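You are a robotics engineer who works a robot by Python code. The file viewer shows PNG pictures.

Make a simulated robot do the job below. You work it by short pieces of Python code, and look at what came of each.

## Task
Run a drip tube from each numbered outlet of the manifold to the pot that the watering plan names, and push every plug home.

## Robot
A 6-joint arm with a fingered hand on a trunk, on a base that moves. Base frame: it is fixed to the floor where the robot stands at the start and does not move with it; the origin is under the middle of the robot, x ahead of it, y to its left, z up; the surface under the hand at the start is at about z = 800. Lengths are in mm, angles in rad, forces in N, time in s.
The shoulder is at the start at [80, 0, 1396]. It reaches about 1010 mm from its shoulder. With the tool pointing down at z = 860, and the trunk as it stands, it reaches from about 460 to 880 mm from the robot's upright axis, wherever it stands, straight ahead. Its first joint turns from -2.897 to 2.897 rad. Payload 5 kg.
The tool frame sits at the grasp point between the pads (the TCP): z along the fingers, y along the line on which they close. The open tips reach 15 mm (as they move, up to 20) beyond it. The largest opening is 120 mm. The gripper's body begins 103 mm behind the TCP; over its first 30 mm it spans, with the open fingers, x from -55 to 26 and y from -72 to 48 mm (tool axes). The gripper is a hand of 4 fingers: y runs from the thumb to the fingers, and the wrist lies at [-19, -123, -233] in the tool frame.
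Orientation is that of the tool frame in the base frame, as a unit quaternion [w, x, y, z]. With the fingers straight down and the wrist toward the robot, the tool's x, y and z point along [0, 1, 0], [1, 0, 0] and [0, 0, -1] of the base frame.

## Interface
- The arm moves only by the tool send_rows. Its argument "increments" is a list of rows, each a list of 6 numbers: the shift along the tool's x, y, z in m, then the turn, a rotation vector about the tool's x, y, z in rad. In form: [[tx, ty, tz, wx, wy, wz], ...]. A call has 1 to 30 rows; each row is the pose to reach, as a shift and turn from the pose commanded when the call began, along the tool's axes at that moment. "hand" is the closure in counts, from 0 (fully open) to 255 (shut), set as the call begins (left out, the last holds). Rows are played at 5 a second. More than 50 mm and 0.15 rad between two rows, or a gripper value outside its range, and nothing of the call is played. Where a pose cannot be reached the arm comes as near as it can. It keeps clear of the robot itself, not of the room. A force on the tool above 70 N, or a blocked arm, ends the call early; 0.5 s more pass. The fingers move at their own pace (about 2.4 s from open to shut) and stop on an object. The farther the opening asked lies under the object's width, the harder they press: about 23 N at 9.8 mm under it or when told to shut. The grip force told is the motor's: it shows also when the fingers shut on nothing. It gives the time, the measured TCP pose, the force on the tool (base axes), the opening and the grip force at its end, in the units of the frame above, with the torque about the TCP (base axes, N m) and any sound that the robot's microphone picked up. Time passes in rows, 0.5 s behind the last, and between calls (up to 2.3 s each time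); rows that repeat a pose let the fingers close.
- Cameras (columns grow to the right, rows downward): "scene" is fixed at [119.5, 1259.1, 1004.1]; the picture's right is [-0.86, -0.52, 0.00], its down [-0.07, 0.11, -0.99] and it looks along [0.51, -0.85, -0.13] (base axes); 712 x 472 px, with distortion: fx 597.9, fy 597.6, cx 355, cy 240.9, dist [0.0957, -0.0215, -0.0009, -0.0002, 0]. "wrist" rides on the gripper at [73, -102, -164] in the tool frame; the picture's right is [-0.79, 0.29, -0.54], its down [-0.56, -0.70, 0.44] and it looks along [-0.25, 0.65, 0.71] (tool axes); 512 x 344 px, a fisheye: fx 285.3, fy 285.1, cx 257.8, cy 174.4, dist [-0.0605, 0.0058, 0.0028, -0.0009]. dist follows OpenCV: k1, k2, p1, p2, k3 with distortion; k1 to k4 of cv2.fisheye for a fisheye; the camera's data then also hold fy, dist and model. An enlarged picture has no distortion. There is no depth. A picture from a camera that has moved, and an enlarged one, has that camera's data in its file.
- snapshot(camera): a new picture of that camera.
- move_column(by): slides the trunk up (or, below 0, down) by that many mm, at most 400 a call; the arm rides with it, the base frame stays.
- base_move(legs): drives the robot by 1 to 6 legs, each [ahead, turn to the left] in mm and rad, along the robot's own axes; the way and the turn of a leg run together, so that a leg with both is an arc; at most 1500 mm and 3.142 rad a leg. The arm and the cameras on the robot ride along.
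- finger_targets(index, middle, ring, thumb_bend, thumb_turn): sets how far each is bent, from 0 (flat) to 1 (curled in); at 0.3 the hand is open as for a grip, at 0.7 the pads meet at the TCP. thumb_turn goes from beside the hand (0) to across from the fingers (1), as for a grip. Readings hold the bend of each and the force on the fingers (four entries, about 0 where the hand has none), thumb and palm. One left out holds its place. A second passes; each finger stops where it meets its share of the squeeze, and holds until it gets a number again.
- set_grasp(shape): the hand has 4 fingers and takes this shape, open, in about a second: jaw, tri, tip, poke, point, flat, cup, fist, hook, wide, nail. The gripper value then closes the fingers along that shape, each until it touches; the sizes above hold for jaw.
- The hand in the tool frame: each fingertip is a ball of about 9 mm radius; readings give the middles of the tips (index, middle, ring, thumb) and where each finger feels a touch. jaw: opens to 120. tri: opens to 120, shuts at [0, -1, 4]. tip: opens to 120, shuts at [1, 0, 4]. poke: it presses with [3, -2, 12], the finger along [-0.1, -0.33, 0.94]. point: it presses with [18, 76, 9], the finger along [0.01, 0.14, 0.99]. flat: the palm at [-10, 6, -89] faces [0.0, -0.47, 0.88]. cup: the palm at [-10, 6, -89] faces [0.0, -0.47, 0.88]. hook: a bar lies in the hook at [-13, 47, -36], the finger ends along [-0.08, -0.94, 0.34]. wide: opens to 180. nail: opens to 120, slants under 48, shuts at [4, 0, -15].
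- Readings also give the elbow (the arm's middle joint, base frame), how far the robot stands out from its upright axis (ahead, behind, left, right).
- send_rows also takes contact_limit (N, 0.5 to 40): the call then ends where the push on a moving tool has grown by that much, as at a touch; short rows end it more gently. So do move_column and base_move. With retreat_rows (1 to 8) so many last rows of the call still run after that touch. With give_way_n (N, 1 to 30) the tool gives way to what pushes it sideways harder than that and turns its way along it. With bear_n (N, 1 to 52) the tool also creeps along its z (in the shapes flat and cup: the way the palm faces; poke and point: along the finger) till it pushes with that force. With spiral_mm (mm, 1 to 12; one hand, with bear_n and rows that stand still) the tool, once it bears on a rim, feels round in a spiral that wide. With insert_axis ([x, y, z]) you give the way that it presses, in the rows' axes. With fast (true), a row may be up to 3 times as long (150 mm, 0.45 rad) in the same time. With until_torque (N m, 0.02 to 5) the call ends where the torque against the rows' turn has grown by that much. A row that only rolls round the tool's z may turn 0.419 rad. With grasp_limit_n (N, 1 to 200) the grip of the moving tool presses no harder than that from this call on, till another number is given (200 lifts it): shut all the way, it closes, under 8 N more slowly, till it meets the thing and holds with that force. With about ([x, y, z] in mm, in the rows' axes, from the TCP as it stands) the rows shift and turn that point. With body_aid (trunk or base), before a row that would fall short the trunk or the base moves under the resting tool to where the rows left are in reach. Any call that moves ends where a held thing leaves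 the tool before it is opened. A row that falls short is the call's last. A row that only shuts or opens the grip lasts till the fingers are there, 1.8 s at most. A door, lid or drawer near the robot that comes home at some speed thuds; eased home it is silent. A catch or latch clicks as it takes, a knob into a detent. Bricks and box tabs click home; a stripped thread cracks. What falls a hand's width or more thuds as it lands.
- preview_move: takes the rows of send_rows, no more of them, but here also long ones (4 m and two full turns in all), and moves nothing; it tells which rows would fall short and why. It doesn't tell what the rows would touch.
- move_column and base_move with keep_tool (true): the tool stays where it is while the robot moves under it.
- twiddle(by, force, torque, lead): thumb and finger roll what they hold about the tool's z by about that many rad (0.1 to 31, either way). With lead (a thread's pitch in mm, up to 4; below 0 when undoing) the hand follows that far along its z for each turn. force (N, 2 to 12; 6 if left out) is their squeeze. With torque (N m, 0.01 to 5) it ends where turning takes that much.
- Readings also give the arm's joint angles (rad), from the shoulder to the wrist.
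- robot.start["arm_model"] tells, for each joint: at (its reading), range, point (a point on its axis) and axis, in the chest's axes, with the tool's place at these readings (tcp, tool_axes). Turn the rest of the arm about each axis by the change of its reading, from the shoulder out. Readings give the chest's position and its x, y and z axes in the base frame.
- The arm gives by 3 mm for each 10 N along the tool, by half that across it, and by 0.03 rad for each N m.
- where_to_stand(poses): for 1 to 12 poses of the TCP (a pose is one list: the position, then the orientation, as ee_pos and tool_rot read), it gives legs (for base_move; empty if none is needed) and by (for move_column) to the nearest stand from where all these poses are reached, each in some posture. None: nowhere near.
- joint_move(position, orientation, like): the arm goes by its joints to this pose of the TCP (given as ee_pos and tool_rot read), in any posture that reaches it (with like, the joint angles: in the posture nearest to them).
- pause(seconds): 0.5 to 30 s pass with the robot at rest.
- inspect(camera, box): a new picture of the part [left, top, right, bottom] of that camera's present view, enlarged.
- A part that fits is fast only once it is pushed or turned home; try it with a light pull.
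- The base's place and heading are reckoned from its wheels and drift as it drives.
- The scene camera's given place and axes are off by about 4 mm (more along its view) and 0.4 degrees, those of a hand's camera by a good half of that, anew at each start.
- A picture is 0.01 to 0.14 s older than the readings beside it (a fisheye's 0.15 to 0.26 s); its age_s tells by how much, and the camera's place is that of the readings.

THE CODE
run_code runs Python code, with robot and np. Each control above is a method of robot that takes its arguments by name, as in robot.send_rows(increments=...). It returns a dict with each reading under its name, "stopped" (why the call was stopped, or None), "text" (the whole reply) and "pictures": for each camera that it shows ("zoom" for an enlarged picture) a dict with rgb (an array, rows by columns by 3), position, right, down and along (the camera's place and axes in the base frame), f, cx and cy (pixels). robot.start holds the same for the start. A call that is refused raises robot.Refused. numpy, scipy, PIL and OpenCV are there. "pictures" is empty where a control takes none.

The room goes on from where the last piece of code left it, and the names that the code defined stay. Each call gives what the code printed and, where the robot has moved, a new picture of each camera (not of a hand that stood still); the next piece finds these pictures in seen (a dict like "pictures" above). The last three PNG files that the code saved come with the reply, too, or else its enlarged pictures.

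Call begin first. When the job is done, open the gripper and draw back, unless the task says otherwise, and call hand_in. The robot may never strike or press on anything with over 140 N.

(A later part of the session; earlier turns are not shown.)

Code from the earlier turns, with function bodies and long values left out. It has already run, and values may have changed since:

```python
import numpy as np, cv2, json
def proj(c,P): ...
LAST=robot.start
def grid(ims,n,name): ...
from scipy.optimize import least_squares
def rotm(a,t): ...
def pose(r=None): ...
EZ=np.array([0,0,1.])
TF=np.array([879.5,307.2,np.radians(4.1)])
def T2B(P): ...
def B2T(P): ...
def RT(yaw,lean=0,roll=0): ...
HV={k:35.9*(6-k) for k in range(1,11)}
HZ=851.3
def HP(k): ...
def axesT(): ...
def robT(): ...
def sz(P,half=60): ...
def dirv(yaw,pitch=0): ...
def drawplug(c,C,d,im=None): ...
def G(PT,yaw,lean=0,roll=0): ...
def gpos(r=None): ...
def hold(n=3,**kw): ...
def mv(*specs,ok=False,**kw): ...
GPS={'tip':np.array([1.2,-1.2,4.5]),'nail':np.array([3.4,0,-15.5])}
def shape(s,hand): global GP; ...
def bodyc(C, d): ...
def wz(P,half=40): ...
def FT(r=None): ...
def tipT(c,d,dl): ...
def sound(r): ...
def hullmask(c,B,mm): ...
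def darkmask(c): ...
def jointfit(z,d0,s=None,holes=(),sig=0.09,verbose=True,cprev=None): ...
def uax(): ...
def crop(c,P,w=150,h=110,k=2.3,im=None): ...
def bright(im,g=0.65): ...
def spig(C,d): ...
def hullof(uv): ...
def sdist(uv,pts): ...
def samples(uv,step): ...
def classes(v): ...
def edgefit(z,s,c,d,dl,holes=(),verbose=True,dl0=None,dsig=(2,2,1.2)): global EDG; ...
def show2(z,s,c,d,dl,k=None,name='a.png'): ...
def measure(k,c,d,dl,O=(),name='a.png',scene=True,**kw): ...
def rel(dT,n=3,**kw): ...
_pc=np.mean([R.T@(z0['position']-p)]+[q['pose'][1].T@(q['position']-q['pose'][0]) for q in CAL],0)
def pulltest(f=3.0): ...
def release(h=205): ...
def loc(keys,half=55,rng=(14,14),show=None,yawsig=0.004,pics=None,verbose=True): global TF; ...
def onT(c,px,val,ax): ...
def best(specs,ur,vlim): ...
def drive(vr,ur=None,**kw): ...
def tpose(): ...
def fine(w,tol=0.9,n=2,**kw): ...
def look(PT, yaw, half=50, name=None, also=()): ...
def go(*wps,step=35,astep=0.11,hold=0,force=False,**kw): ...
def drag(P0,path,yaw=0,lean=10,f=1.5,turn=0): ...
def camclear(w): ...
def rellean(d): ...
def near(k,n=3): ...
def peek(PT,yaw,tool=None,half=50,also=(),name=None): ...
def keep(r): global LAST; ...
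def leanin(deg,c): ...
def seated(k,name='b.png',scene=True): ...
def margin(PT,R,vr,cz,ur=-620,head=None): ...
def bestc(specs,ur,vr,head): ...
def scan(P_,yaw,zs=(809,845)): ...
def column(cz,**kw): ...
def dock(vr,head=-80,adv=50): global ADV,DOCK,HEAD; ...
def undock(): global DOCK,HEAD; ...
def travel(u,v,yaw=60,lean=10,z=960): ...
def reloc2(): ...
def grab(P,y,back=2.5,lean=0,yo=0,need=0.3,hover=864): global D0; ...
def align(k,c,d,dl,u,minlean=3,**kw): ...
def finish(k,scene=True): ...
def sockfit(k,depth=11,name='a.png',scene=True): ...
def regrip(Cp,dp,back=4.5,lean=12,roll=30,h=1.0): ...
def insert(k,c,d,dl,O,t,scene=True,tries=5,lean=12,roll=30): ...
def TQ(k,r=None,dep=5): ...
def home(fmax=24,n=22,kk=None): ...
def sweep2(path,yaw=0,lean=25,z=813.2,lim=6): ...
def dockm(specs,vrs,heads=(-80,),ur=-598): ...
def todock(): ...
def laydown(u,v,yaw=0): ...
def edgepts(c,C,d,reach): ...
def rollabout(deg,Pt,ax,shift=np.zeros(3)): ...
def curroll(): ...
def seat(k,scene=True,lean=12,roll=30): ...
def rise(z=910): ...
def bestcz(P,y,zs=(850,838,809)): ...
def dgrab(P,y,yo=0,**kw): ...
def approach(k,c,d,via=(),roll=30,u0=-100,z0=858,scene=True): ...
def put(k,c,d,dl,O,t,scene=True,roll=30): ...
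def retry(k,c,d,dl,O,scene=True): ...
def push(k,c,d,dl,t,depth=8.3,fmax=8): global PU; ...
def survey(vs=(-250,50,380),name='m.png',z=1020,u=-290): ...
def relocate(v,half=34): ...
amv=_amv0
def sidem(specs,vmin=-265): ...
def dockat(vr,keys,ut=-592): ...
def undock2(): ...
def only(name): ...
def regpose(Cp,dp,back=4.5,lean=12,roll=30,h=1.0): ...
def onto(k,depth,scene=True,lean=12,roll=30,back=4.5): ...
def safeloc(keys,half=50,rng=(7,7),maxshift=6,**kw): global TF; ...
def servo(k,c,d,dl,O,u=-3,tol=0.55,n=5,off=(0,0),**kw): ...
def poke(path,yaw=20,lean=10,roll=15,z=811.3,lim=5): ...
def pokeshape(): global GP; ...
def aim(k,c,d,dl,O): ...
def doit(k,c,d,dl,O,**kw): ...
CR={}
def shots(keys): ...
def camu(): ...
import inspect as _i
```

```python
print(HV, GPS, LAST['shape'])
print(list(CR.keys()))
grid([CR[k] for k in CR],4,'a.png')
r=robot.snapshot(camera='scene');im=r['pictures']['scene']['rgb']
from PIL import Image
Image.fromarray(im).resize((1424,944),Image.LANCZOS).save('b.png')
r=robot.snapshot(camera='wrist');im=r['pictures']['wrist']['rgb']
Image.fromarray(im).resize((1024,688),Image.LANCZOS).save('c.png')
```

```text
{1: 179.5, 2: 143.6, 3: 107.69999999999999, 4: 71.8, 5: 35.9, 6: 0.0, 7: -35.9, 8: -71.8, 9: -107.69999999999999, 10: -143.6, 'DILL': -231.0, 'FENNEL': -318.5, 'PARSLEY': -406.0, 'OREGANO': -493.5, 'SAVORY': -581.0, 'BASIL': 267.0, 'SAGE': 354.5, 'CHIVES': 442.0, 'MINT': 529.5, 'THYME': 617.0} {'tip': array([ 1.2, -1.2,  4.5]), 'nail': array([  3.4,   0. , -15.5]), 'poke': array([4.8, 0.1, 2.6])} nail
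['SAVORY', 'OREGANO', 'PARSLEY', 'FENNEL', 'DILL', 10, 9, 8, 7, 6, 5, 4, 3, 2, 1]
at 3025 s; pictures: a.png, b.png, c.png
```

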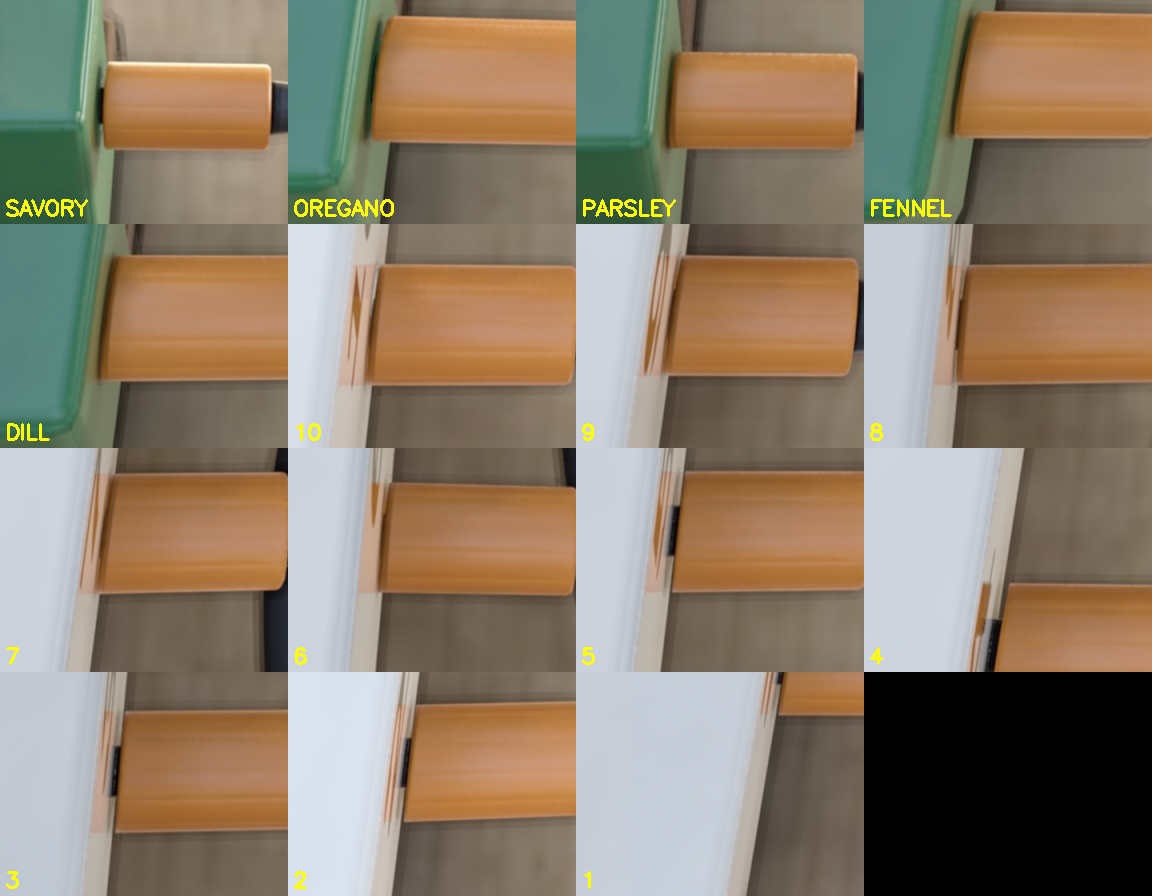

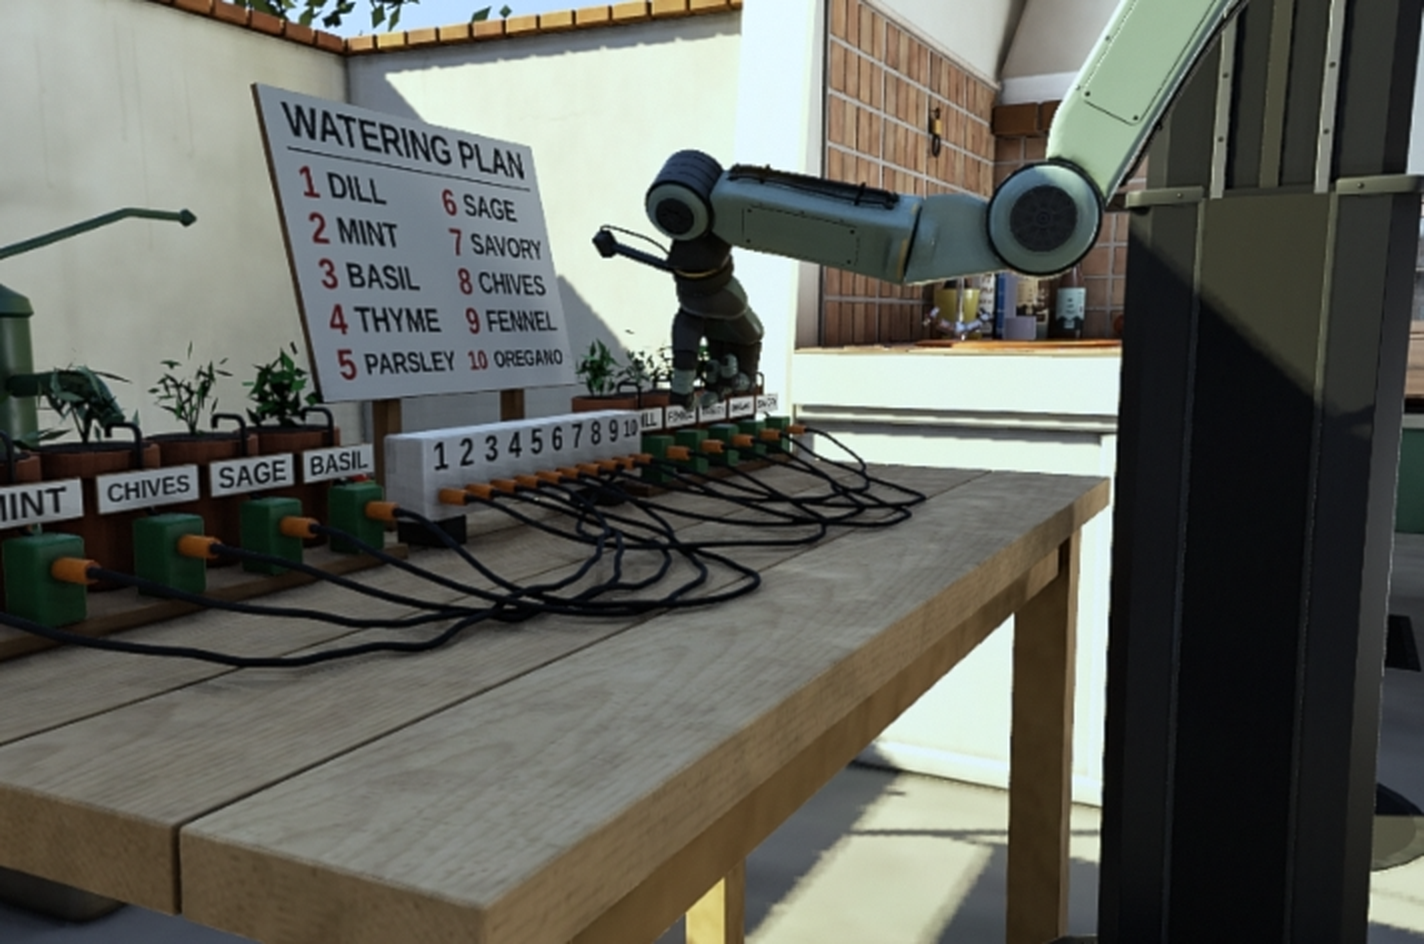

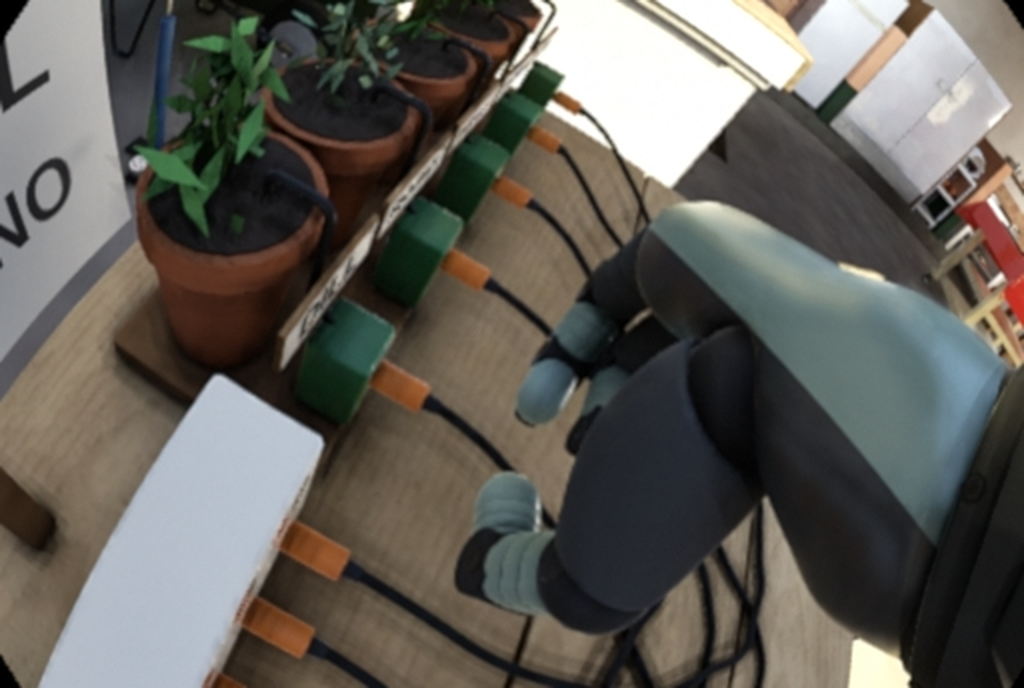

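```python
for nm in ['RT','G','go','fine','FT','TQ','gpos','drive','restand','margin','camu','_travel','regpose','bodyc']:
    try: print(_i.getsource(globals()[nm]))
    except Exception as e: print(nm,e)
Rz=rotm(EZ,-TF[2])
for sp in [(0,8,0),(0,12,30),(0,20,30),(0,20,40)]:
    R=Rz@RT(*sp);print(sp,'\n',R.round(2),'finger',(R@np.array([-0.1,-0.33,0.94])).round(2),'cam',(R@np.array([73,-102,-164])).round(0))
```

```text
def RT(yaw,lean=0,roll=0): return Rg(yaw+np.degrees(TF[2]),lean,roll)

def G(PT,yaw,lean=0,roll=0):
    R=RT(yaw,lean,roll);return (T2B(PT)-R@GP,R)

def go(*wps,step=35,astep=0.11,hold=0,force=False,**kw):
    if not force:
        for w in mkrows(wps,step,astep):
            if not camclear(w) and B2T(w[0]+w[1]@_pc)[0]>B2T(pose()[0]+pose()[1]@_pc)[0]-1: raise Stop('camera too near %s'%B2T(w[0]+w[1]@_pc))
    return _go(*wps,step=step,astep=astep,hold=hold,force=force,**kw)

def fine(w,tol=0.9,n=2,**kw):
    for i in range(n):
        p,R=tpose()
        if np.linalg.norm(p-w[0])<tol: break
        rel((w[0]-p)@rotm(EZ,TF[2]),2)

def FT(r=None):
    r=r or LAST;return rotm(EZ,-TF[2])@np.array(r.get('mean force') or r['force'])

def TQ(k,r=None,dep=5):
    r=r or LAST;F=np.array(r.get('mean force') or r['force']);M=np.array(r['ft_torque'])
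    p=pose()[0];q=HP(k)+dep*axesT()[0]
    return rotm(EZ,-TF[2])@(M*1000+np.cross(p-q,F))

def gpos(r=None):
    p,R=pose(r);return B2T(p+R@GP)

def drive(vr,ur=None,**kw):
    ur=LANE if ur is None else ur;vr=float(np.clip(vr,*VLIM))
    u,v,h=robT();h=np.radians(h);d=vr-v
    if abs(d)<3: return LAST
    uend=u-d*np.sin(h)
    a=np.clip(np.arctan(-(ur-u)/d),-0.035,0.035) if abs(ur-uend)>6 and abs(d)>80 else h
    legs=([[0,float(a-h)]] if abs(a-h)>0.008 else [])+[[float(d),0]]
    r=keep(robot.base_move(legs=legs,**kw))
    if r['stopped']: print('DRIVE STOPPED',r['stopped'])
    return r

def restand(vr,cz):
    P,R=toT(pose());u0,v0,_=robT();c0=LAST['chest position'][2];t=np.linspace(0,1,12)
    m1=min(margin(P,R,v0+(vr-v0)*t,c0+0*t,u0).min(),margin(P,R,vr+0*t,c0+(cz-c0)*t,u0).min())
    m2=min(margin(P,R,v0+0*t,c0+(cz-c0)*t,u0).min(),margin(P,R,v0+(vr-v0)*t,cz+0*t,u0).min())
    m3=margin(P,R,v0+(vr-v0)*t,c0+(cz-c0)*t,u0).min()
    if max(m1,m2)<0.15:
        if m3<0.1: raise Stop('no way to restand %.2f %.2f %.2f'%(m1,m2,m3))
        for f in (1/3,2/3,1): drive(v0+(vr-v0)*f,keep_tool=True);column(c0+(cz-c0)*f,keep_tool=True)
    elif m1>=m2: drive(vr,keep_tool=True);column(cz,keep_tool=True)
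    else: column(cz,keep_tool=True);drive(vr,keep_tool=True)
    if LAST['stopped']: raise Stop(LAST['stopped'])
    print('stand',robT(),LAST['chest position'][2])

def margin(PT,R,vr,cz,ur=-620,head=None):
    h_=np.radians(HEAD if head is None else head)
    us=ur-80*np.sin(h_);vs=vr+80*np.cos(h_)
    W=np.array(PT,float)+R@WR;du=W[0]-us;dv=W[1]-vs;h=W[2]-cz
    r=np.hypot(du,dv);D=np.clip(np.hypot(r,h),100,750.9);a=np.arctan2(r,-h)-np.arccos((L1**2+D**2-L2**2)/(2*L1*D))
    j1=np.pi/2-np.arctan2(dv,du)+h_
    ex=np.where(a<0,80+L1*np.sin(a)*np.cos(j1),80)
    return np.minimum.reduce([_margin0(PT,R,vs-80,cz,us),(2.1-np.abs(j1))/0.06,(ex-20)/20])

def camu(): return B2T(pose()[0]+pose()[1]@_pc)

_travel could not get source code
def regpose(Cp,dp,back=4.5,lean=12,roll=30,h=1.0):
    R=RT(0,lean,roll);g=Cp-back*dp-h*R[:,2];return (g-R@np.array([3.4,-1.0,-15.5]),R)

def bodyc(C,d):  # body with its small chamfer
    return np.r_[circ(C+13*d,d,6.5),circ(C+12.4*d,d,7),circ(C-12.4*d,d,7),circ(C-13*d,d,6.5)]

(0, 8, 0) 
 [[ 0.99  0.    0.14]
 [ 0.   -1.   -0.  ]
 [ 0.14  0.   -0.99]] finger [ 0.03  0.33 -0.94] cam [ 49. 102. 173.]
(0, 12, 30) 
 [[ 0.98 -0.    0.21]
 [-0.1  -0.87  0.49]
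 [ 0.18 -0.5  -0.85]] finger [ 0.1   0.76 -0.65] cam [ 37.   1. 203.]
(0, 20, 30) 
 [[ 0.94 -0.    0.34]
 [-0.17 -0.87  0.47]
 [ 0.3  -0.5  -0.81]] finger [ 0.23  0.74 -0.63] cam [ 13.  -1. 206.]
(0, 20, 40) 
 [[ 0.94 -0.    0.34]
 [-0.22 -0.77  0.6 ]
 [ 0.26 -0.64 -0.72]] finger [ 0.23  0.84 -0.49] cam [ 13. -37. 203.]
at 3025 s; pictures: none, as the robot has not moved
```

```python
amv(([-70,-190,960],0,12,0),hold=1,need=0.1)
pokeshape()
print({k:LAST[k] for k in LAST if 'tip' in k or 'finger' in k})
k=4
amv(([-45,HV[k],930],0,12,0),([-45,HV[k],895],0,12,0),also=[([-30,HV[j],863],0,12,0) for j in (1,5)],hold=3,need=0.4)
print(gpos(),robT(),camu())
dep,Cp,dp=sockfit(k,16,scene=False)
print(B2T(Cp))
```

```text
{'finger forces': [0.0, 0.1, 0.0, 0.0, 0.0, 0.0], 'fingertips': [[4.3, 2.0, 4.1], [-12.0, -4.0, -56.1], [-33.3, -7.7, -64.5], [7.8, -3.9, -47.4]]}
stand [-620.53  -68.4    -0.18] 1460.8
[-45.16  73.99 894.15] [-620.46  -68.61   -0.18] [ -13.9   175.59 1071.6 ]
4 depth 13.0 yaw -2.1 pitch -2.4 dl [-0.06  0.45 -0.22] [22]
[-15.96  72.84 851.76]
at 3035 s; pictures: scene, wrist, a.png
```

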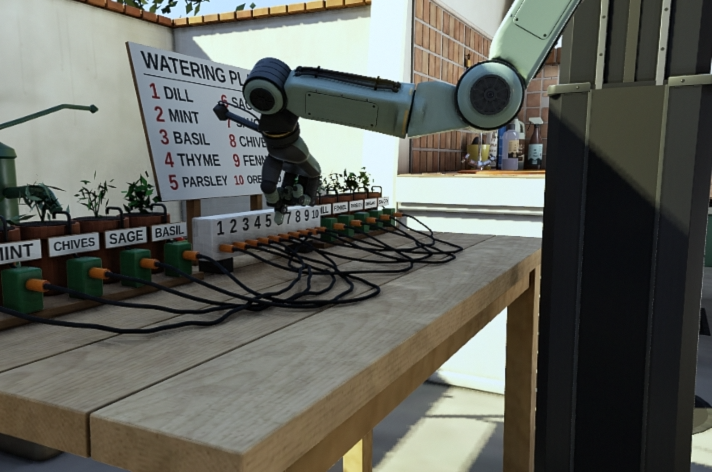

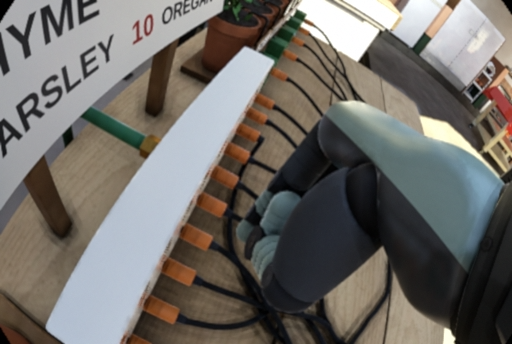

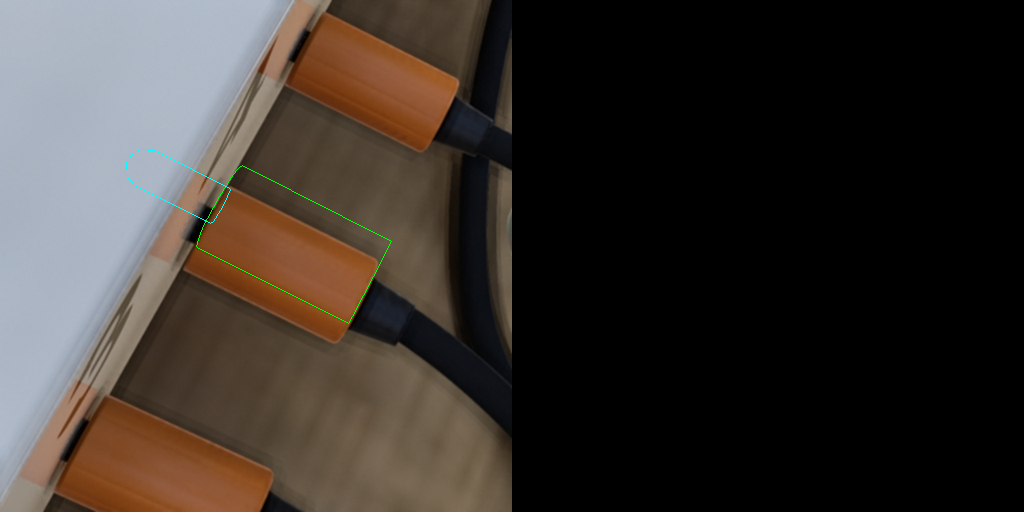

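```python
def ploc(k,C0=None,half=42,name='a.png'):
    eu,ev=axesT();C0=HP(k)-14*eu if C0 is None else C0
    z=wz(C0,half);im=z['rgb'];hsv=cv2.cvtColor(im,cv2.COLOR_RGB2HSV)
    m=((hsv[...,0]>5)&(hsv[...,0]<22)&(hsv[...,1]>115)&(hsv[...,2]>60)).astype(np.uint8)
    m=cv2.morphologyEx(m,cv2.MORPH_CLOSE,np.ones((3,3),np.uint8));m=cv2.morphologyEx(m,cv2.MORPH_OPEN,cv2.getStructuringElement(cv2.MORPH_ELLIPSE,(15,15)))
    n,lab,st,ce=cv2.connectedComponentsWithStats(m);c=proj(z,C0)[0]
    i=min([j for j in range(1,n) if st[j,4]>2500],key=lambda j:np.linalg.norm(ce[j]-c))
    cn=max(cv2.findContours((lab==i).astype(np.uint8),cv2.RETR_EXTERNAL,cv2.CHAIN_APPROX_NONE)[0],key=len)[::4,0].astype(float)
    def un(x): return C0+x[0]*eu+x[1]*ev,dirv(TF[2]+x[2],0)
    x=least_squares(lambda x:(lambda q:q.mean(0)-ce[i])(proj(z,bodyc(*un([*x,0])))),[0,0.]).x
    s=least_squares(lambda x:np.r_[sdist(proj(z,bodyc(*un(x))),cn),x[2]/0.02],[*x,0],loss='soft_l1',f_scale=1.5,x_scale=[1,1,.05])
    C,d=un(s.x);print(k,'plug at',B2T(C).round(1),'yaw %.1f'%np.degrees(s.x[2]),'rms %.1f'%np.sqrt(np.mean(s.fun**2)))
    if name: grid([drawplug(z,C,d)],1,name)
    return C,z
def gapshot(C,lab,half=14):
    eu,ev=axesT();P=C+13*eu;z=wz(P,half);im=z['rgb']
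    a=proj(z,P)[0];b=proj(z,P-20*eu)[0];ang=np.degrees(np.arctan2(b[1]-a[1],b[0]-a[0]))
    M=cv2.getRotationMatrix2D((256,256),ang,1.0);im=cv2.warpAffine(im,M,(512,512))[76:436,106:406]
    im=bright(im).copy();cv2.putText(im,str(lab),(5,350),cv2.FONT_HERSHEY_SIMPLEX,0.7,(255,255,0),2);return im
C4,z=ploc(4)
ims=[gapshot(ploc(j,HP(j)-14*axesT()[0]+(C4-HP(4)+14*axesT()[0]),name=None)[0],j) for j in (2,3,4,5,6,7)]
grid(ims,3,'b.png')
```

```text
4 plug at [-15.6  76.5 851.3] yaw -0.4 rms 1.2
2 plug at [-15.6 147.8 851.3] yaw 1.2 rms 0.7
3 plug at [-15.4 112.1 851.3] yaw 0.6 rms 0.8
4 plug at [-15.7  76.6 851.3] yaw -0.4 rms 1.3
5 plug at [-15.   40.4 851.3] yaw 0.1 rms 0.7
6 plug at [-13.9   5.  851.3] yaw -1.3 rms 1.5
7 plug at [-13.6 -31.8 851.3] yaw 0.9 rms 1.2
at 3035 s; pictures: a.png, b.png
```

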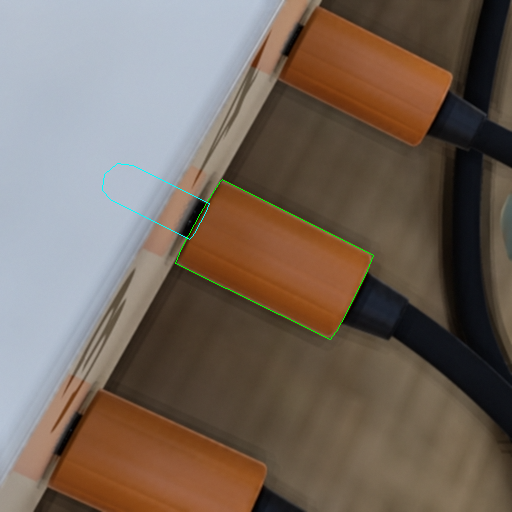

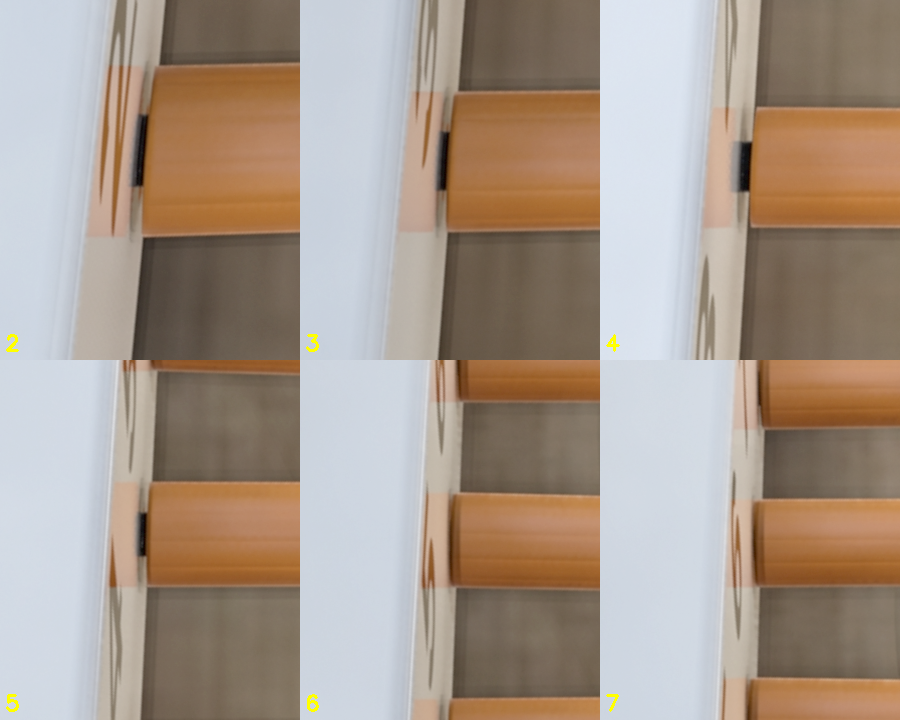

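```python
GP=np.array([4.4,1.2,3.8])
c=B2T(C4)
mv(([c[0]-25,c[1],885],0,12,0),hold=2);fine(G([c[0]-24,c[1],885],0,12,0),0.6);print(gpos(),FT())
r=mv(([c[0]-23,c[1],862],0,12,0),step=3,contact_limit=1.5,hold=1,ok=True);print(gpos(),FT(),r['stopped'],r['fingertips'][0])
hold(3);print(gpos(),FT())
grid([wz(C4-10*axesT()[0],35)['rgb'],bright(sz(C4-10*axesT()[0],40)['rgb'])],2,'a.png')
```

```text
[-39.06  74.59 883.7 ] [ 0.12  0.06 -0.1 ]
[-37.32  77.86 862.11] [-0.82 -0.07  0.6 ] None [4.3, 2.0, 4.1]
[-37.24  77.74 862.11] [ 0.13 -0.03 -0.12]
at 3041 s; pictures: scene, wrist, a.png
```

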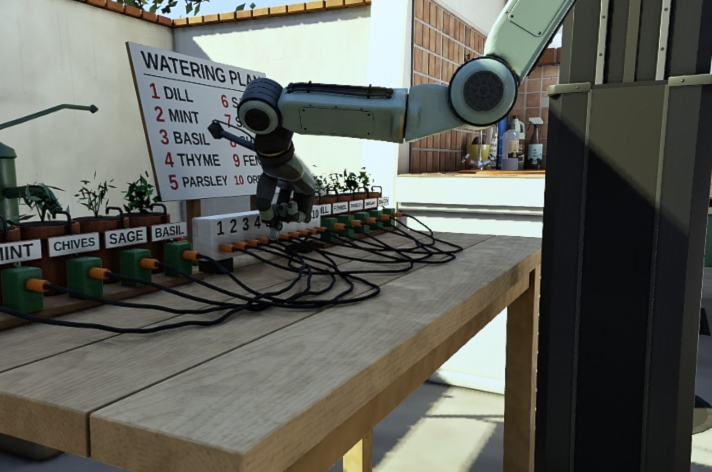

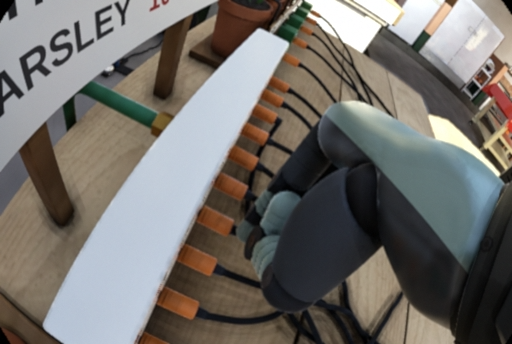

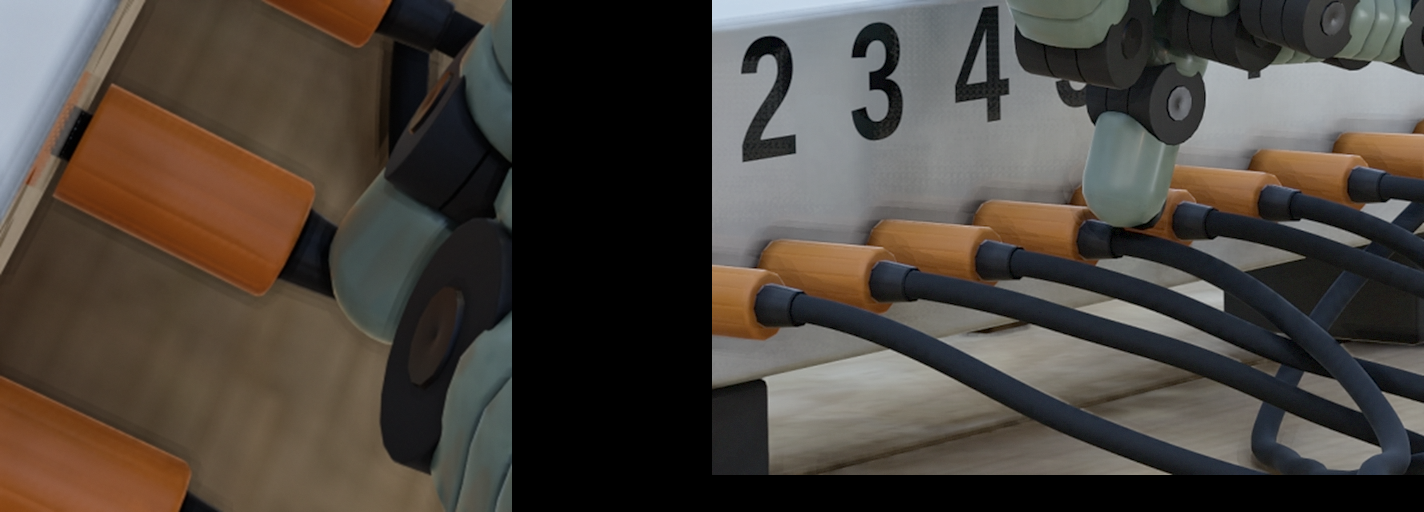

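```python
for i in range(5):
    rel([0,0,-0.8],2);f=FT();print('down',gpos(),f)
    if f[2]>0.6: break
for i in range(16):
    r=rel([1.0,0,0],2);f=FT();print(gpos(),f,r['fingertips'][0],sound(r))
    if f[0]<-9 or f[2]>9 or abs(f[1])>5: break
grid([wz(C4-0*axesT()[0],30)['rgb'],bright(sz(C4-10*axesT()[0],30)['rgb'])],2,'a.png')
```

```text
down [-36.69  77.35 861.61] [-0.02  0.41  0.36]
down [-36.68  77.45 861.31] [-0.04 -0.03  0.21]
down [-37.91  77.95 860.51] [-0.27 -0.12  0.45]
down [-37.99  76.85 860.41] [ 0.25 -0.49  1.47]
[-39.06  77.12 859.41] [-0.79 -0.58  1.3 ] [3.8, 1.4, 4.4] []
[-36.63  77.75 860.21] [-0.9  -0.95  1.51] [3.8, 1.4, 4.4] []
[-36.2   77.88 860.01] [-1.75 -1.07  1.73] [3.8, 1.4, 4.4] []
[-35.35  76.93 859.99] [-1.64 -0.97  2.31] [3.8, 1.4, 4.4] []
[-33.1   77.69 862.01] [-1.56 -1.16  2.08] [3.8, 1.4, 4.4] []
[-33.    77.67 860.11] [-1.85 -1.7   2.85] [3.8, 1.4, 4.4] []
[-31.7   76.96 860.69] [-4.24 -0.96  2.09] [3.8, 1.4, 4.4] []
[-31.04  78.59 860.1 ] [-5.65  0.28  1.76] [3.4, 3.2, 3.7] []
[-30.91  78.77 860.2 ] [-5.31  1.04  2.13] [3.4, 3.2, 3.7] []
[-30.84  78.54 859.99] [-7.08  1.23  2.66] [3.4, 3.2, 3.7] []
[-30.65  78.51 859.78] [-8.88  0.95  3.24] [3.1, 3.4, 4.8] []
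[-30.8   76.92 859.98] [-10.54   1.43   2.92] [2.7, 4.3, 5.5] []
at 3053 s; pictures: scene, wrist, a.png
```

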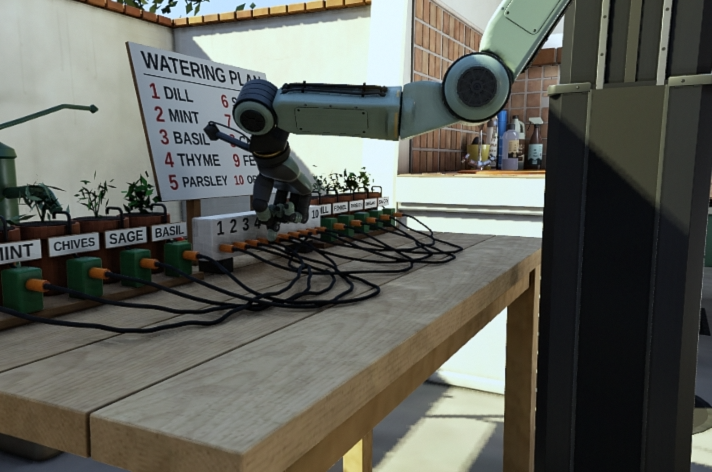

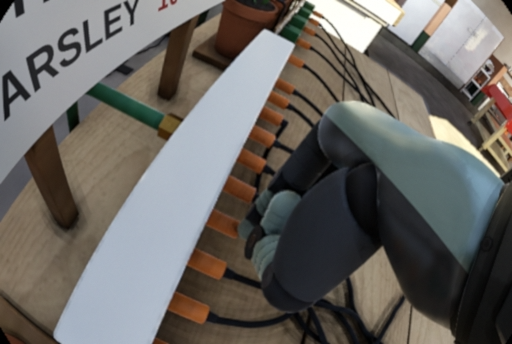

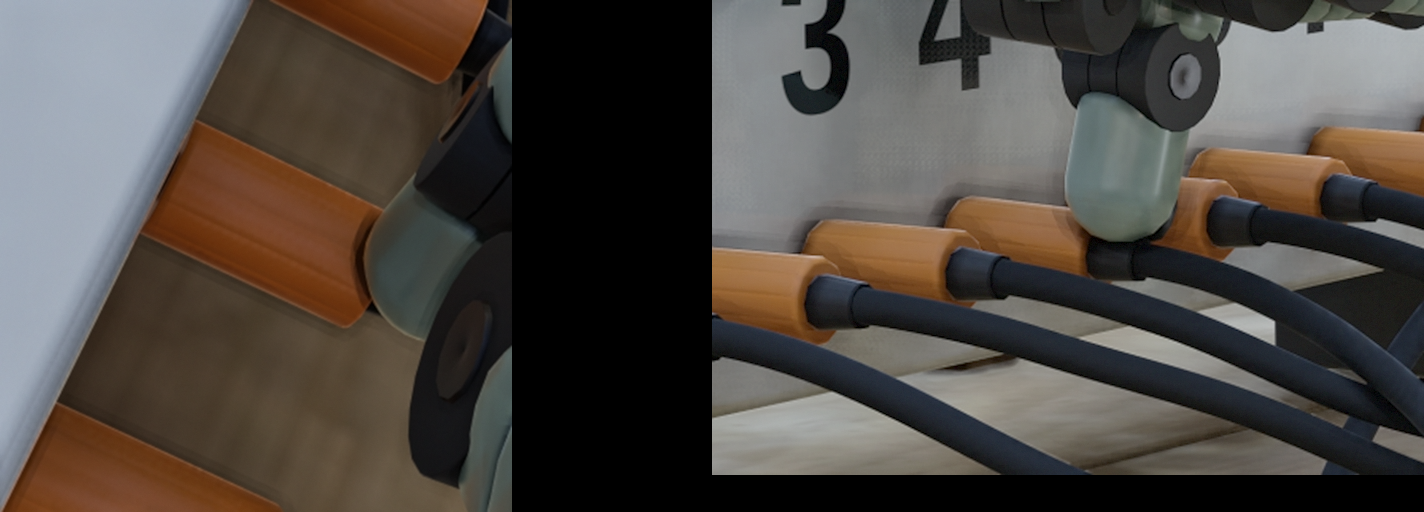

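```python
rel([-4,0,3],1);rel([-6,0,20],1)
mv(([-45,HV[4],895],0,12,0),hold=3)
def pl(j,**kw): return ploc(j,HP(j)-14*axesT()[0]+OFF,**kw)[0]
OFF=C4-HP(4)+14*axesT()[0]
ims=[gapshot(pl(j,name=None),j) for j in (2,3,4,5,6,7)]
grid(ims,3,'b.png')
```

```text
2 plug at [-16.4 146.1 851.3] yaw 1.1 rms 0.6
3 plug at [-16.2 110.4 851.3] yaw 0.5 rms 0.9
4 plug at [-16.1  74.2 851.3] yaw 0.7 rms 1.0
5 plug at [-15.9  38.4 851.3] yaw 0.0 rms 0.8
6 plug at [-15.1   3.  851.3] yaw -1.6 rms 1.6
7 plug at [-14.5 -33.9 851.3] yaw 0.7 rms 1.3
at 3056 s; pictures: scene, wrist, b.png
```

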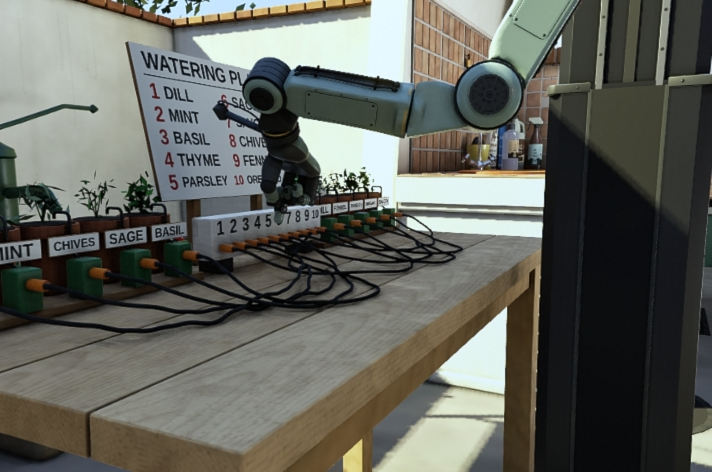

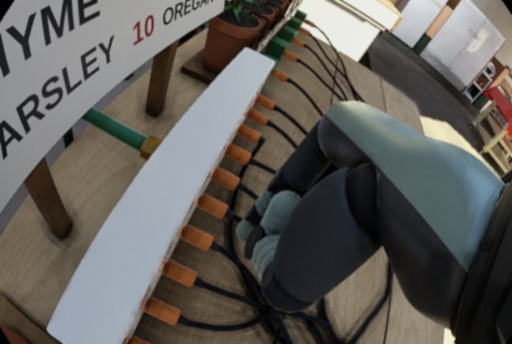

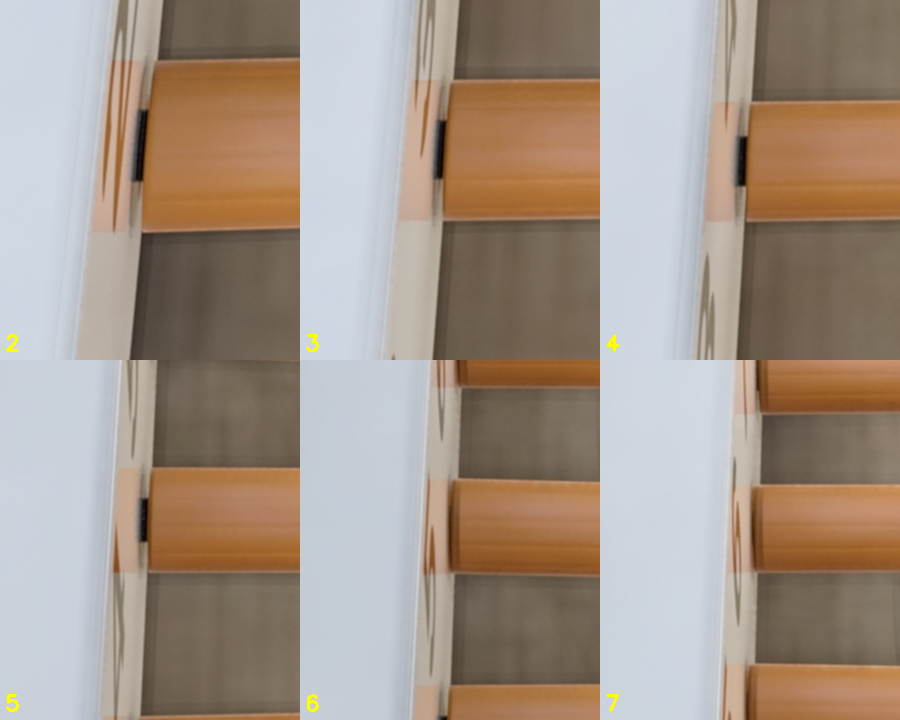

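```python
amv(([-45,-60,900],0,12,0),hold=3,need=0.2)
print(camu(),robT())
eu,ev=axesT()
Cs={j:pl(j,name=None) for j in (4,5,6,7,8)}
z=wz((Cs[5]+Cs[6])/2,36);z2=wz(Cs[5]+12*eu,12);z3=wz(Cs[6]+12*eu,12)
grid([bright(z['rgb']),bright(z2['rgb']),bright(z3['rgb'])],3,'a.png')
tv_=[]
# top view rectified on plane z=HZ
z=wz((Cs[5]+Cs[6])/2,95)
U,V=np.meshgrid(np.arange(10,-45,-0.125),np.arange(-55,95,0.125),indexing='ij')
P=T2B([0,0,HZ])+U.reshape(-1,1)*eu+V.reshape(-1,1)*ev
q=proj(z,P).astype(np.float32);im=cv2.remap(z['rgb'],q[:,0].reshape(U.shape),q[:,1].reshape(U.shape),cv2.INTER_CUBIC)[:,::-1]
Image.fromarray(bright(im)).save('b.png')
```

```text
[ -12.91   42.84 1076.18] [-620.46  -68.61   -0.18]
4 plug at [-14.3  38.7 851.3] yaw 0.4 rms 0.6
5 plug at [-14.3  38.7 851.3] yaw 0.4 rms 0.6
6 plug at [-13.1   3.4 851.3] yaw -1.3 rms 1.0
7 plug at [-12.9 -33.4 851.3] yaw 0.7 rms 1.3
8 plug at [-13.  -69.5 851.3] yaw 0.9 rms 1.4
at 3057 s; pictures: scene, wrist, a.png, b.png
```

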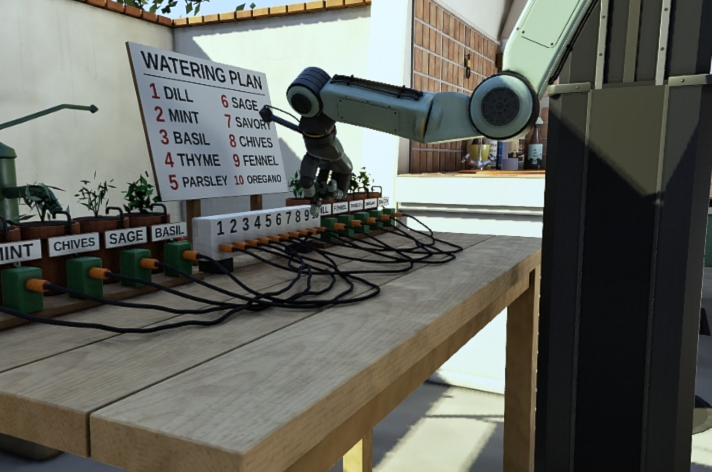

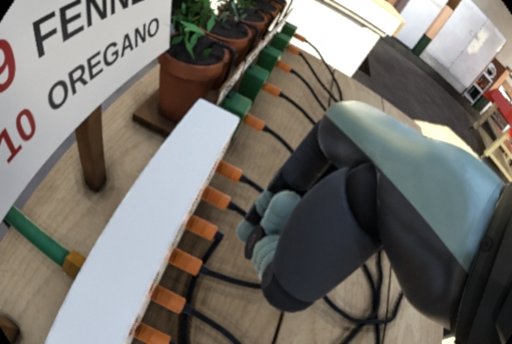

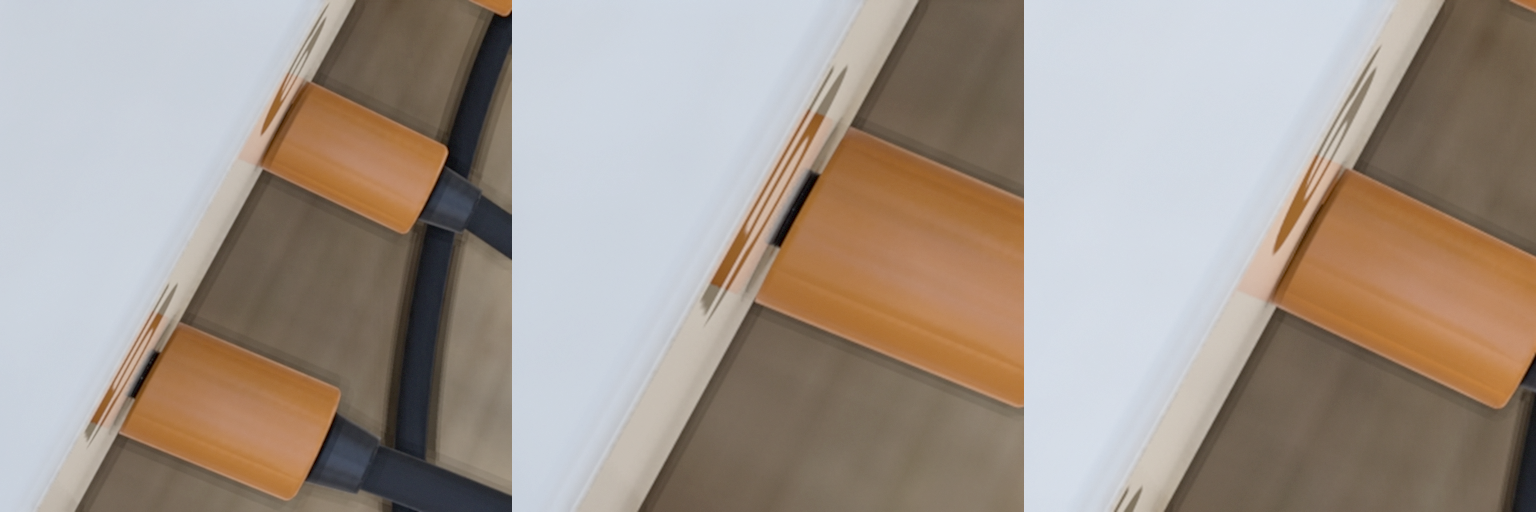

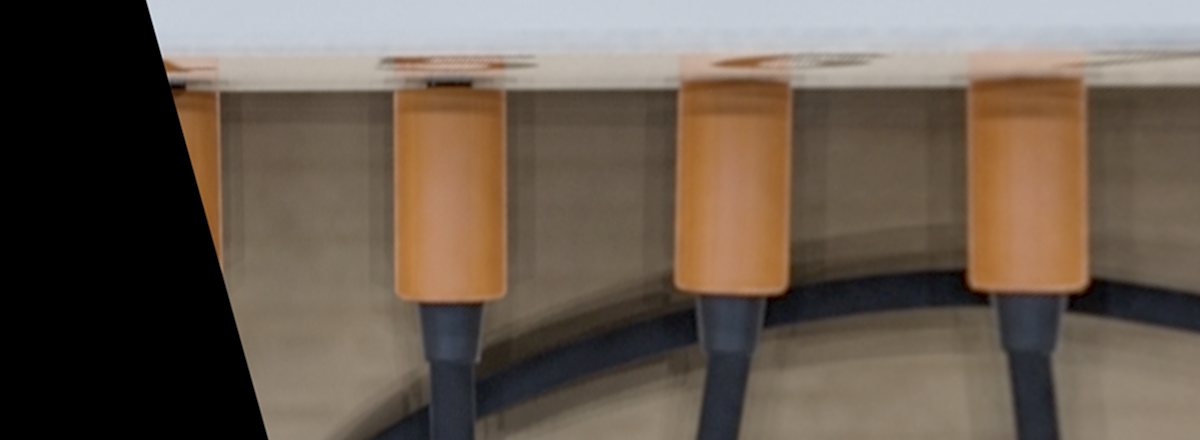

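```python
def fpush(k,fmax=17,lean=18,nh=6,verbose=True):
    global OFF
    eu,ev=axesT();o=B2T(HP(k)+OFF)
    amv(([o[0]-45,o[1],895],0,12,0),also=[([o[0]-30,o[1],860],0,lean,0)],hold=3,need=0.3)
    C=pl(k,name=None);OFF=C-HP(k)+14*eu;c=B2T(C);before=gapshot(C,'%s before'%k)
    mv(([c[0]-22,c[1],880],0,lean,0),([c[0]-21.5,c[1],866],0,lean,0),step=8,hold=2,contact_limit=3)
    d=np.array([c[0]-21,c[1]+0.5,863.5])-gpos();rel(d,2)
    for i in range(8):
        f=FT()
        if f[2]>0.8: break
        rel([0,0,-0.8],2)
    log=['z %.1f'%gpos()[2]]
    for i in range(24):
        r=rel([1.0,0.15*f[1] if abs(f[1])>1.5 else 0,0],2);f=FT();log.append('%.1f:(%.1f,%.1f,%.1f)'%(gpos()[0]-c[0],*f))
        if sound(r): log.append(str(sound(r)))
        if f[0]<-fmax or f[2]>10 or abs(f[1])>6 or gpos()[0]-c[0]>-8: break
    r=hold(nh);log.append('held %s %s %s'%(FT(),r['fingertips'][0],sound(r)));print(' '.join(log))
    rel([-5,0,1],1);rel([-4,0,4],0);rel([-6,0,20],0)
    mv(([o[0]-45,o[1],895],0,12,0),hold=3)
    return before,gapshot(pl(k,name=None),'%s after'%k)
OFF=np.array(OFF);print(OFF)
b,a=fpush(4)
grid([b,a,gapshot(pl(3,name=None),3),gapshot(pl(5,name=None),5)],4,'a.png')
```

```text
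[-2.36  4.43  0.  ]
4 plug at [-13.1  75.1 851.3] yaw 0.8 rms 1.0
z 862.2 -20.4:(0.4,-0.7,1.9) -19.9:(-1.3,-1.4,1.4) -19.7:(-1.2,-1.2,1.8) -20.5:(-5.3,-3.6,1.6) -15.0:(-0.2,1.7,1.1) -15.8:(-1.6,3.7,2.6) -14.8:(-1.2,3.3,3.8) -12.5:(-1.2,2.0,2.2) -11.5:(-0.0,0.9,0.6) -11.0:(-1.4,4.0,2.7) -8.7:(-2.1,4.3,3.7) -7.7:(-1.7,4.5,3.6) held [-2.35  4.87  4.23] [4.2, 1.8, 4.3] []
4 plug at [-14.7  75.8 851.3] yaw -0.2 rms 1.3
3 plug at [-14.8 111.5 851.3] yaw 0.5 rms 0.8
5 plug at [-14.6  39.7 851.3] yaw 0.2 rms 0.8
at 3083 s; pictures: scene, wrist, a.png
```

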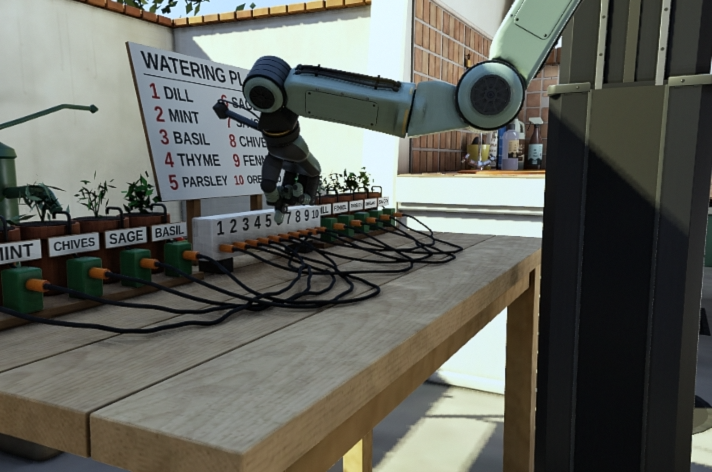

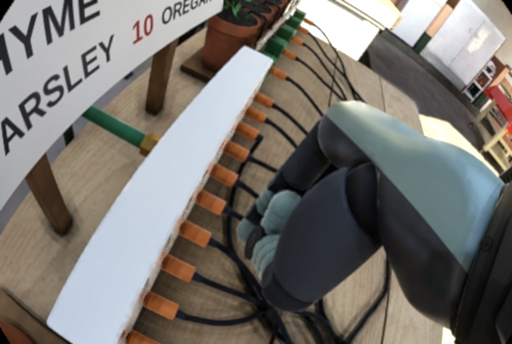

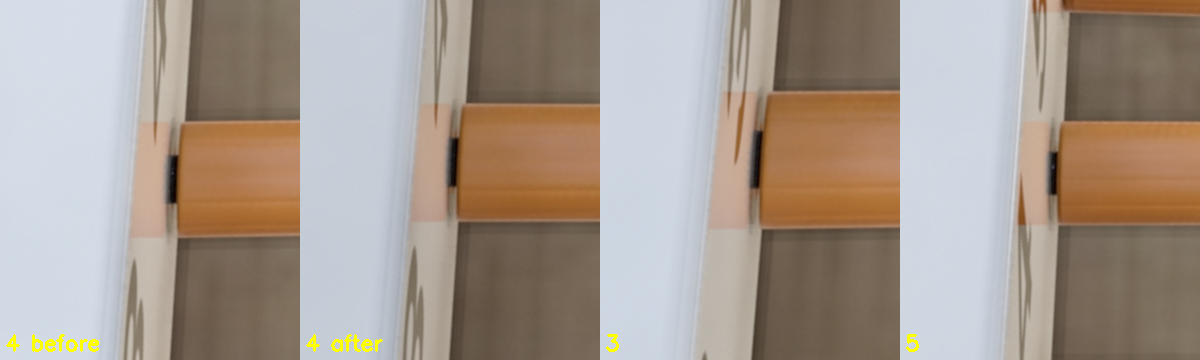

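```python
amv(([-60,80,950],0,12,0),hold=1,need=0.2)
shape('nail',205)
ims=[]
for j in ['BASIL','SAGE','CHIVES','MINT','THYME']:
    amv(([-52,HV[j]-10,925],0,12,0),hold=3,need=0.2)
    C=pl(j,name=None);OFF=C-HP(j)+14*axesT()[0];ims.append(gapshot(C,j));print(camu())
grid(ims,5,'a.png')
```

```text
BASIL plug at [-15.  270.  851.3] yaw -0.5 rms 1.5
[ -16.16  354.73 1086.98]
stand [-615.51   16.76    0.28] 1460.0
SAGE plug at [-14.9 358.3 851.3] yaw -0.5 rms 1.1
[ -15.18  445.08 1086.48]
stand [-619.81  116.65    0.39] 1459.6
CHIVES plug at [-17.3 449.5 851.3] yaw 0.5 rms 1.5
[ -17.06  532.69 1087.68]
stand [-617.78  192.46    0.56] 1460.3
MINT plug at [-16.2 539.2 851.3] yaw 0.7 rms 1.4
[ -15.17  617.88 1084.58]
stand [-618.25  298.63    0.51] 1460.8
THYME plug at [-16.9 626.9 851.3] yaw 0.8 rms 1.4
[ -16.71  708.32 1085.08]
at 3105 s; pictures: scene, wrist, a.png
```

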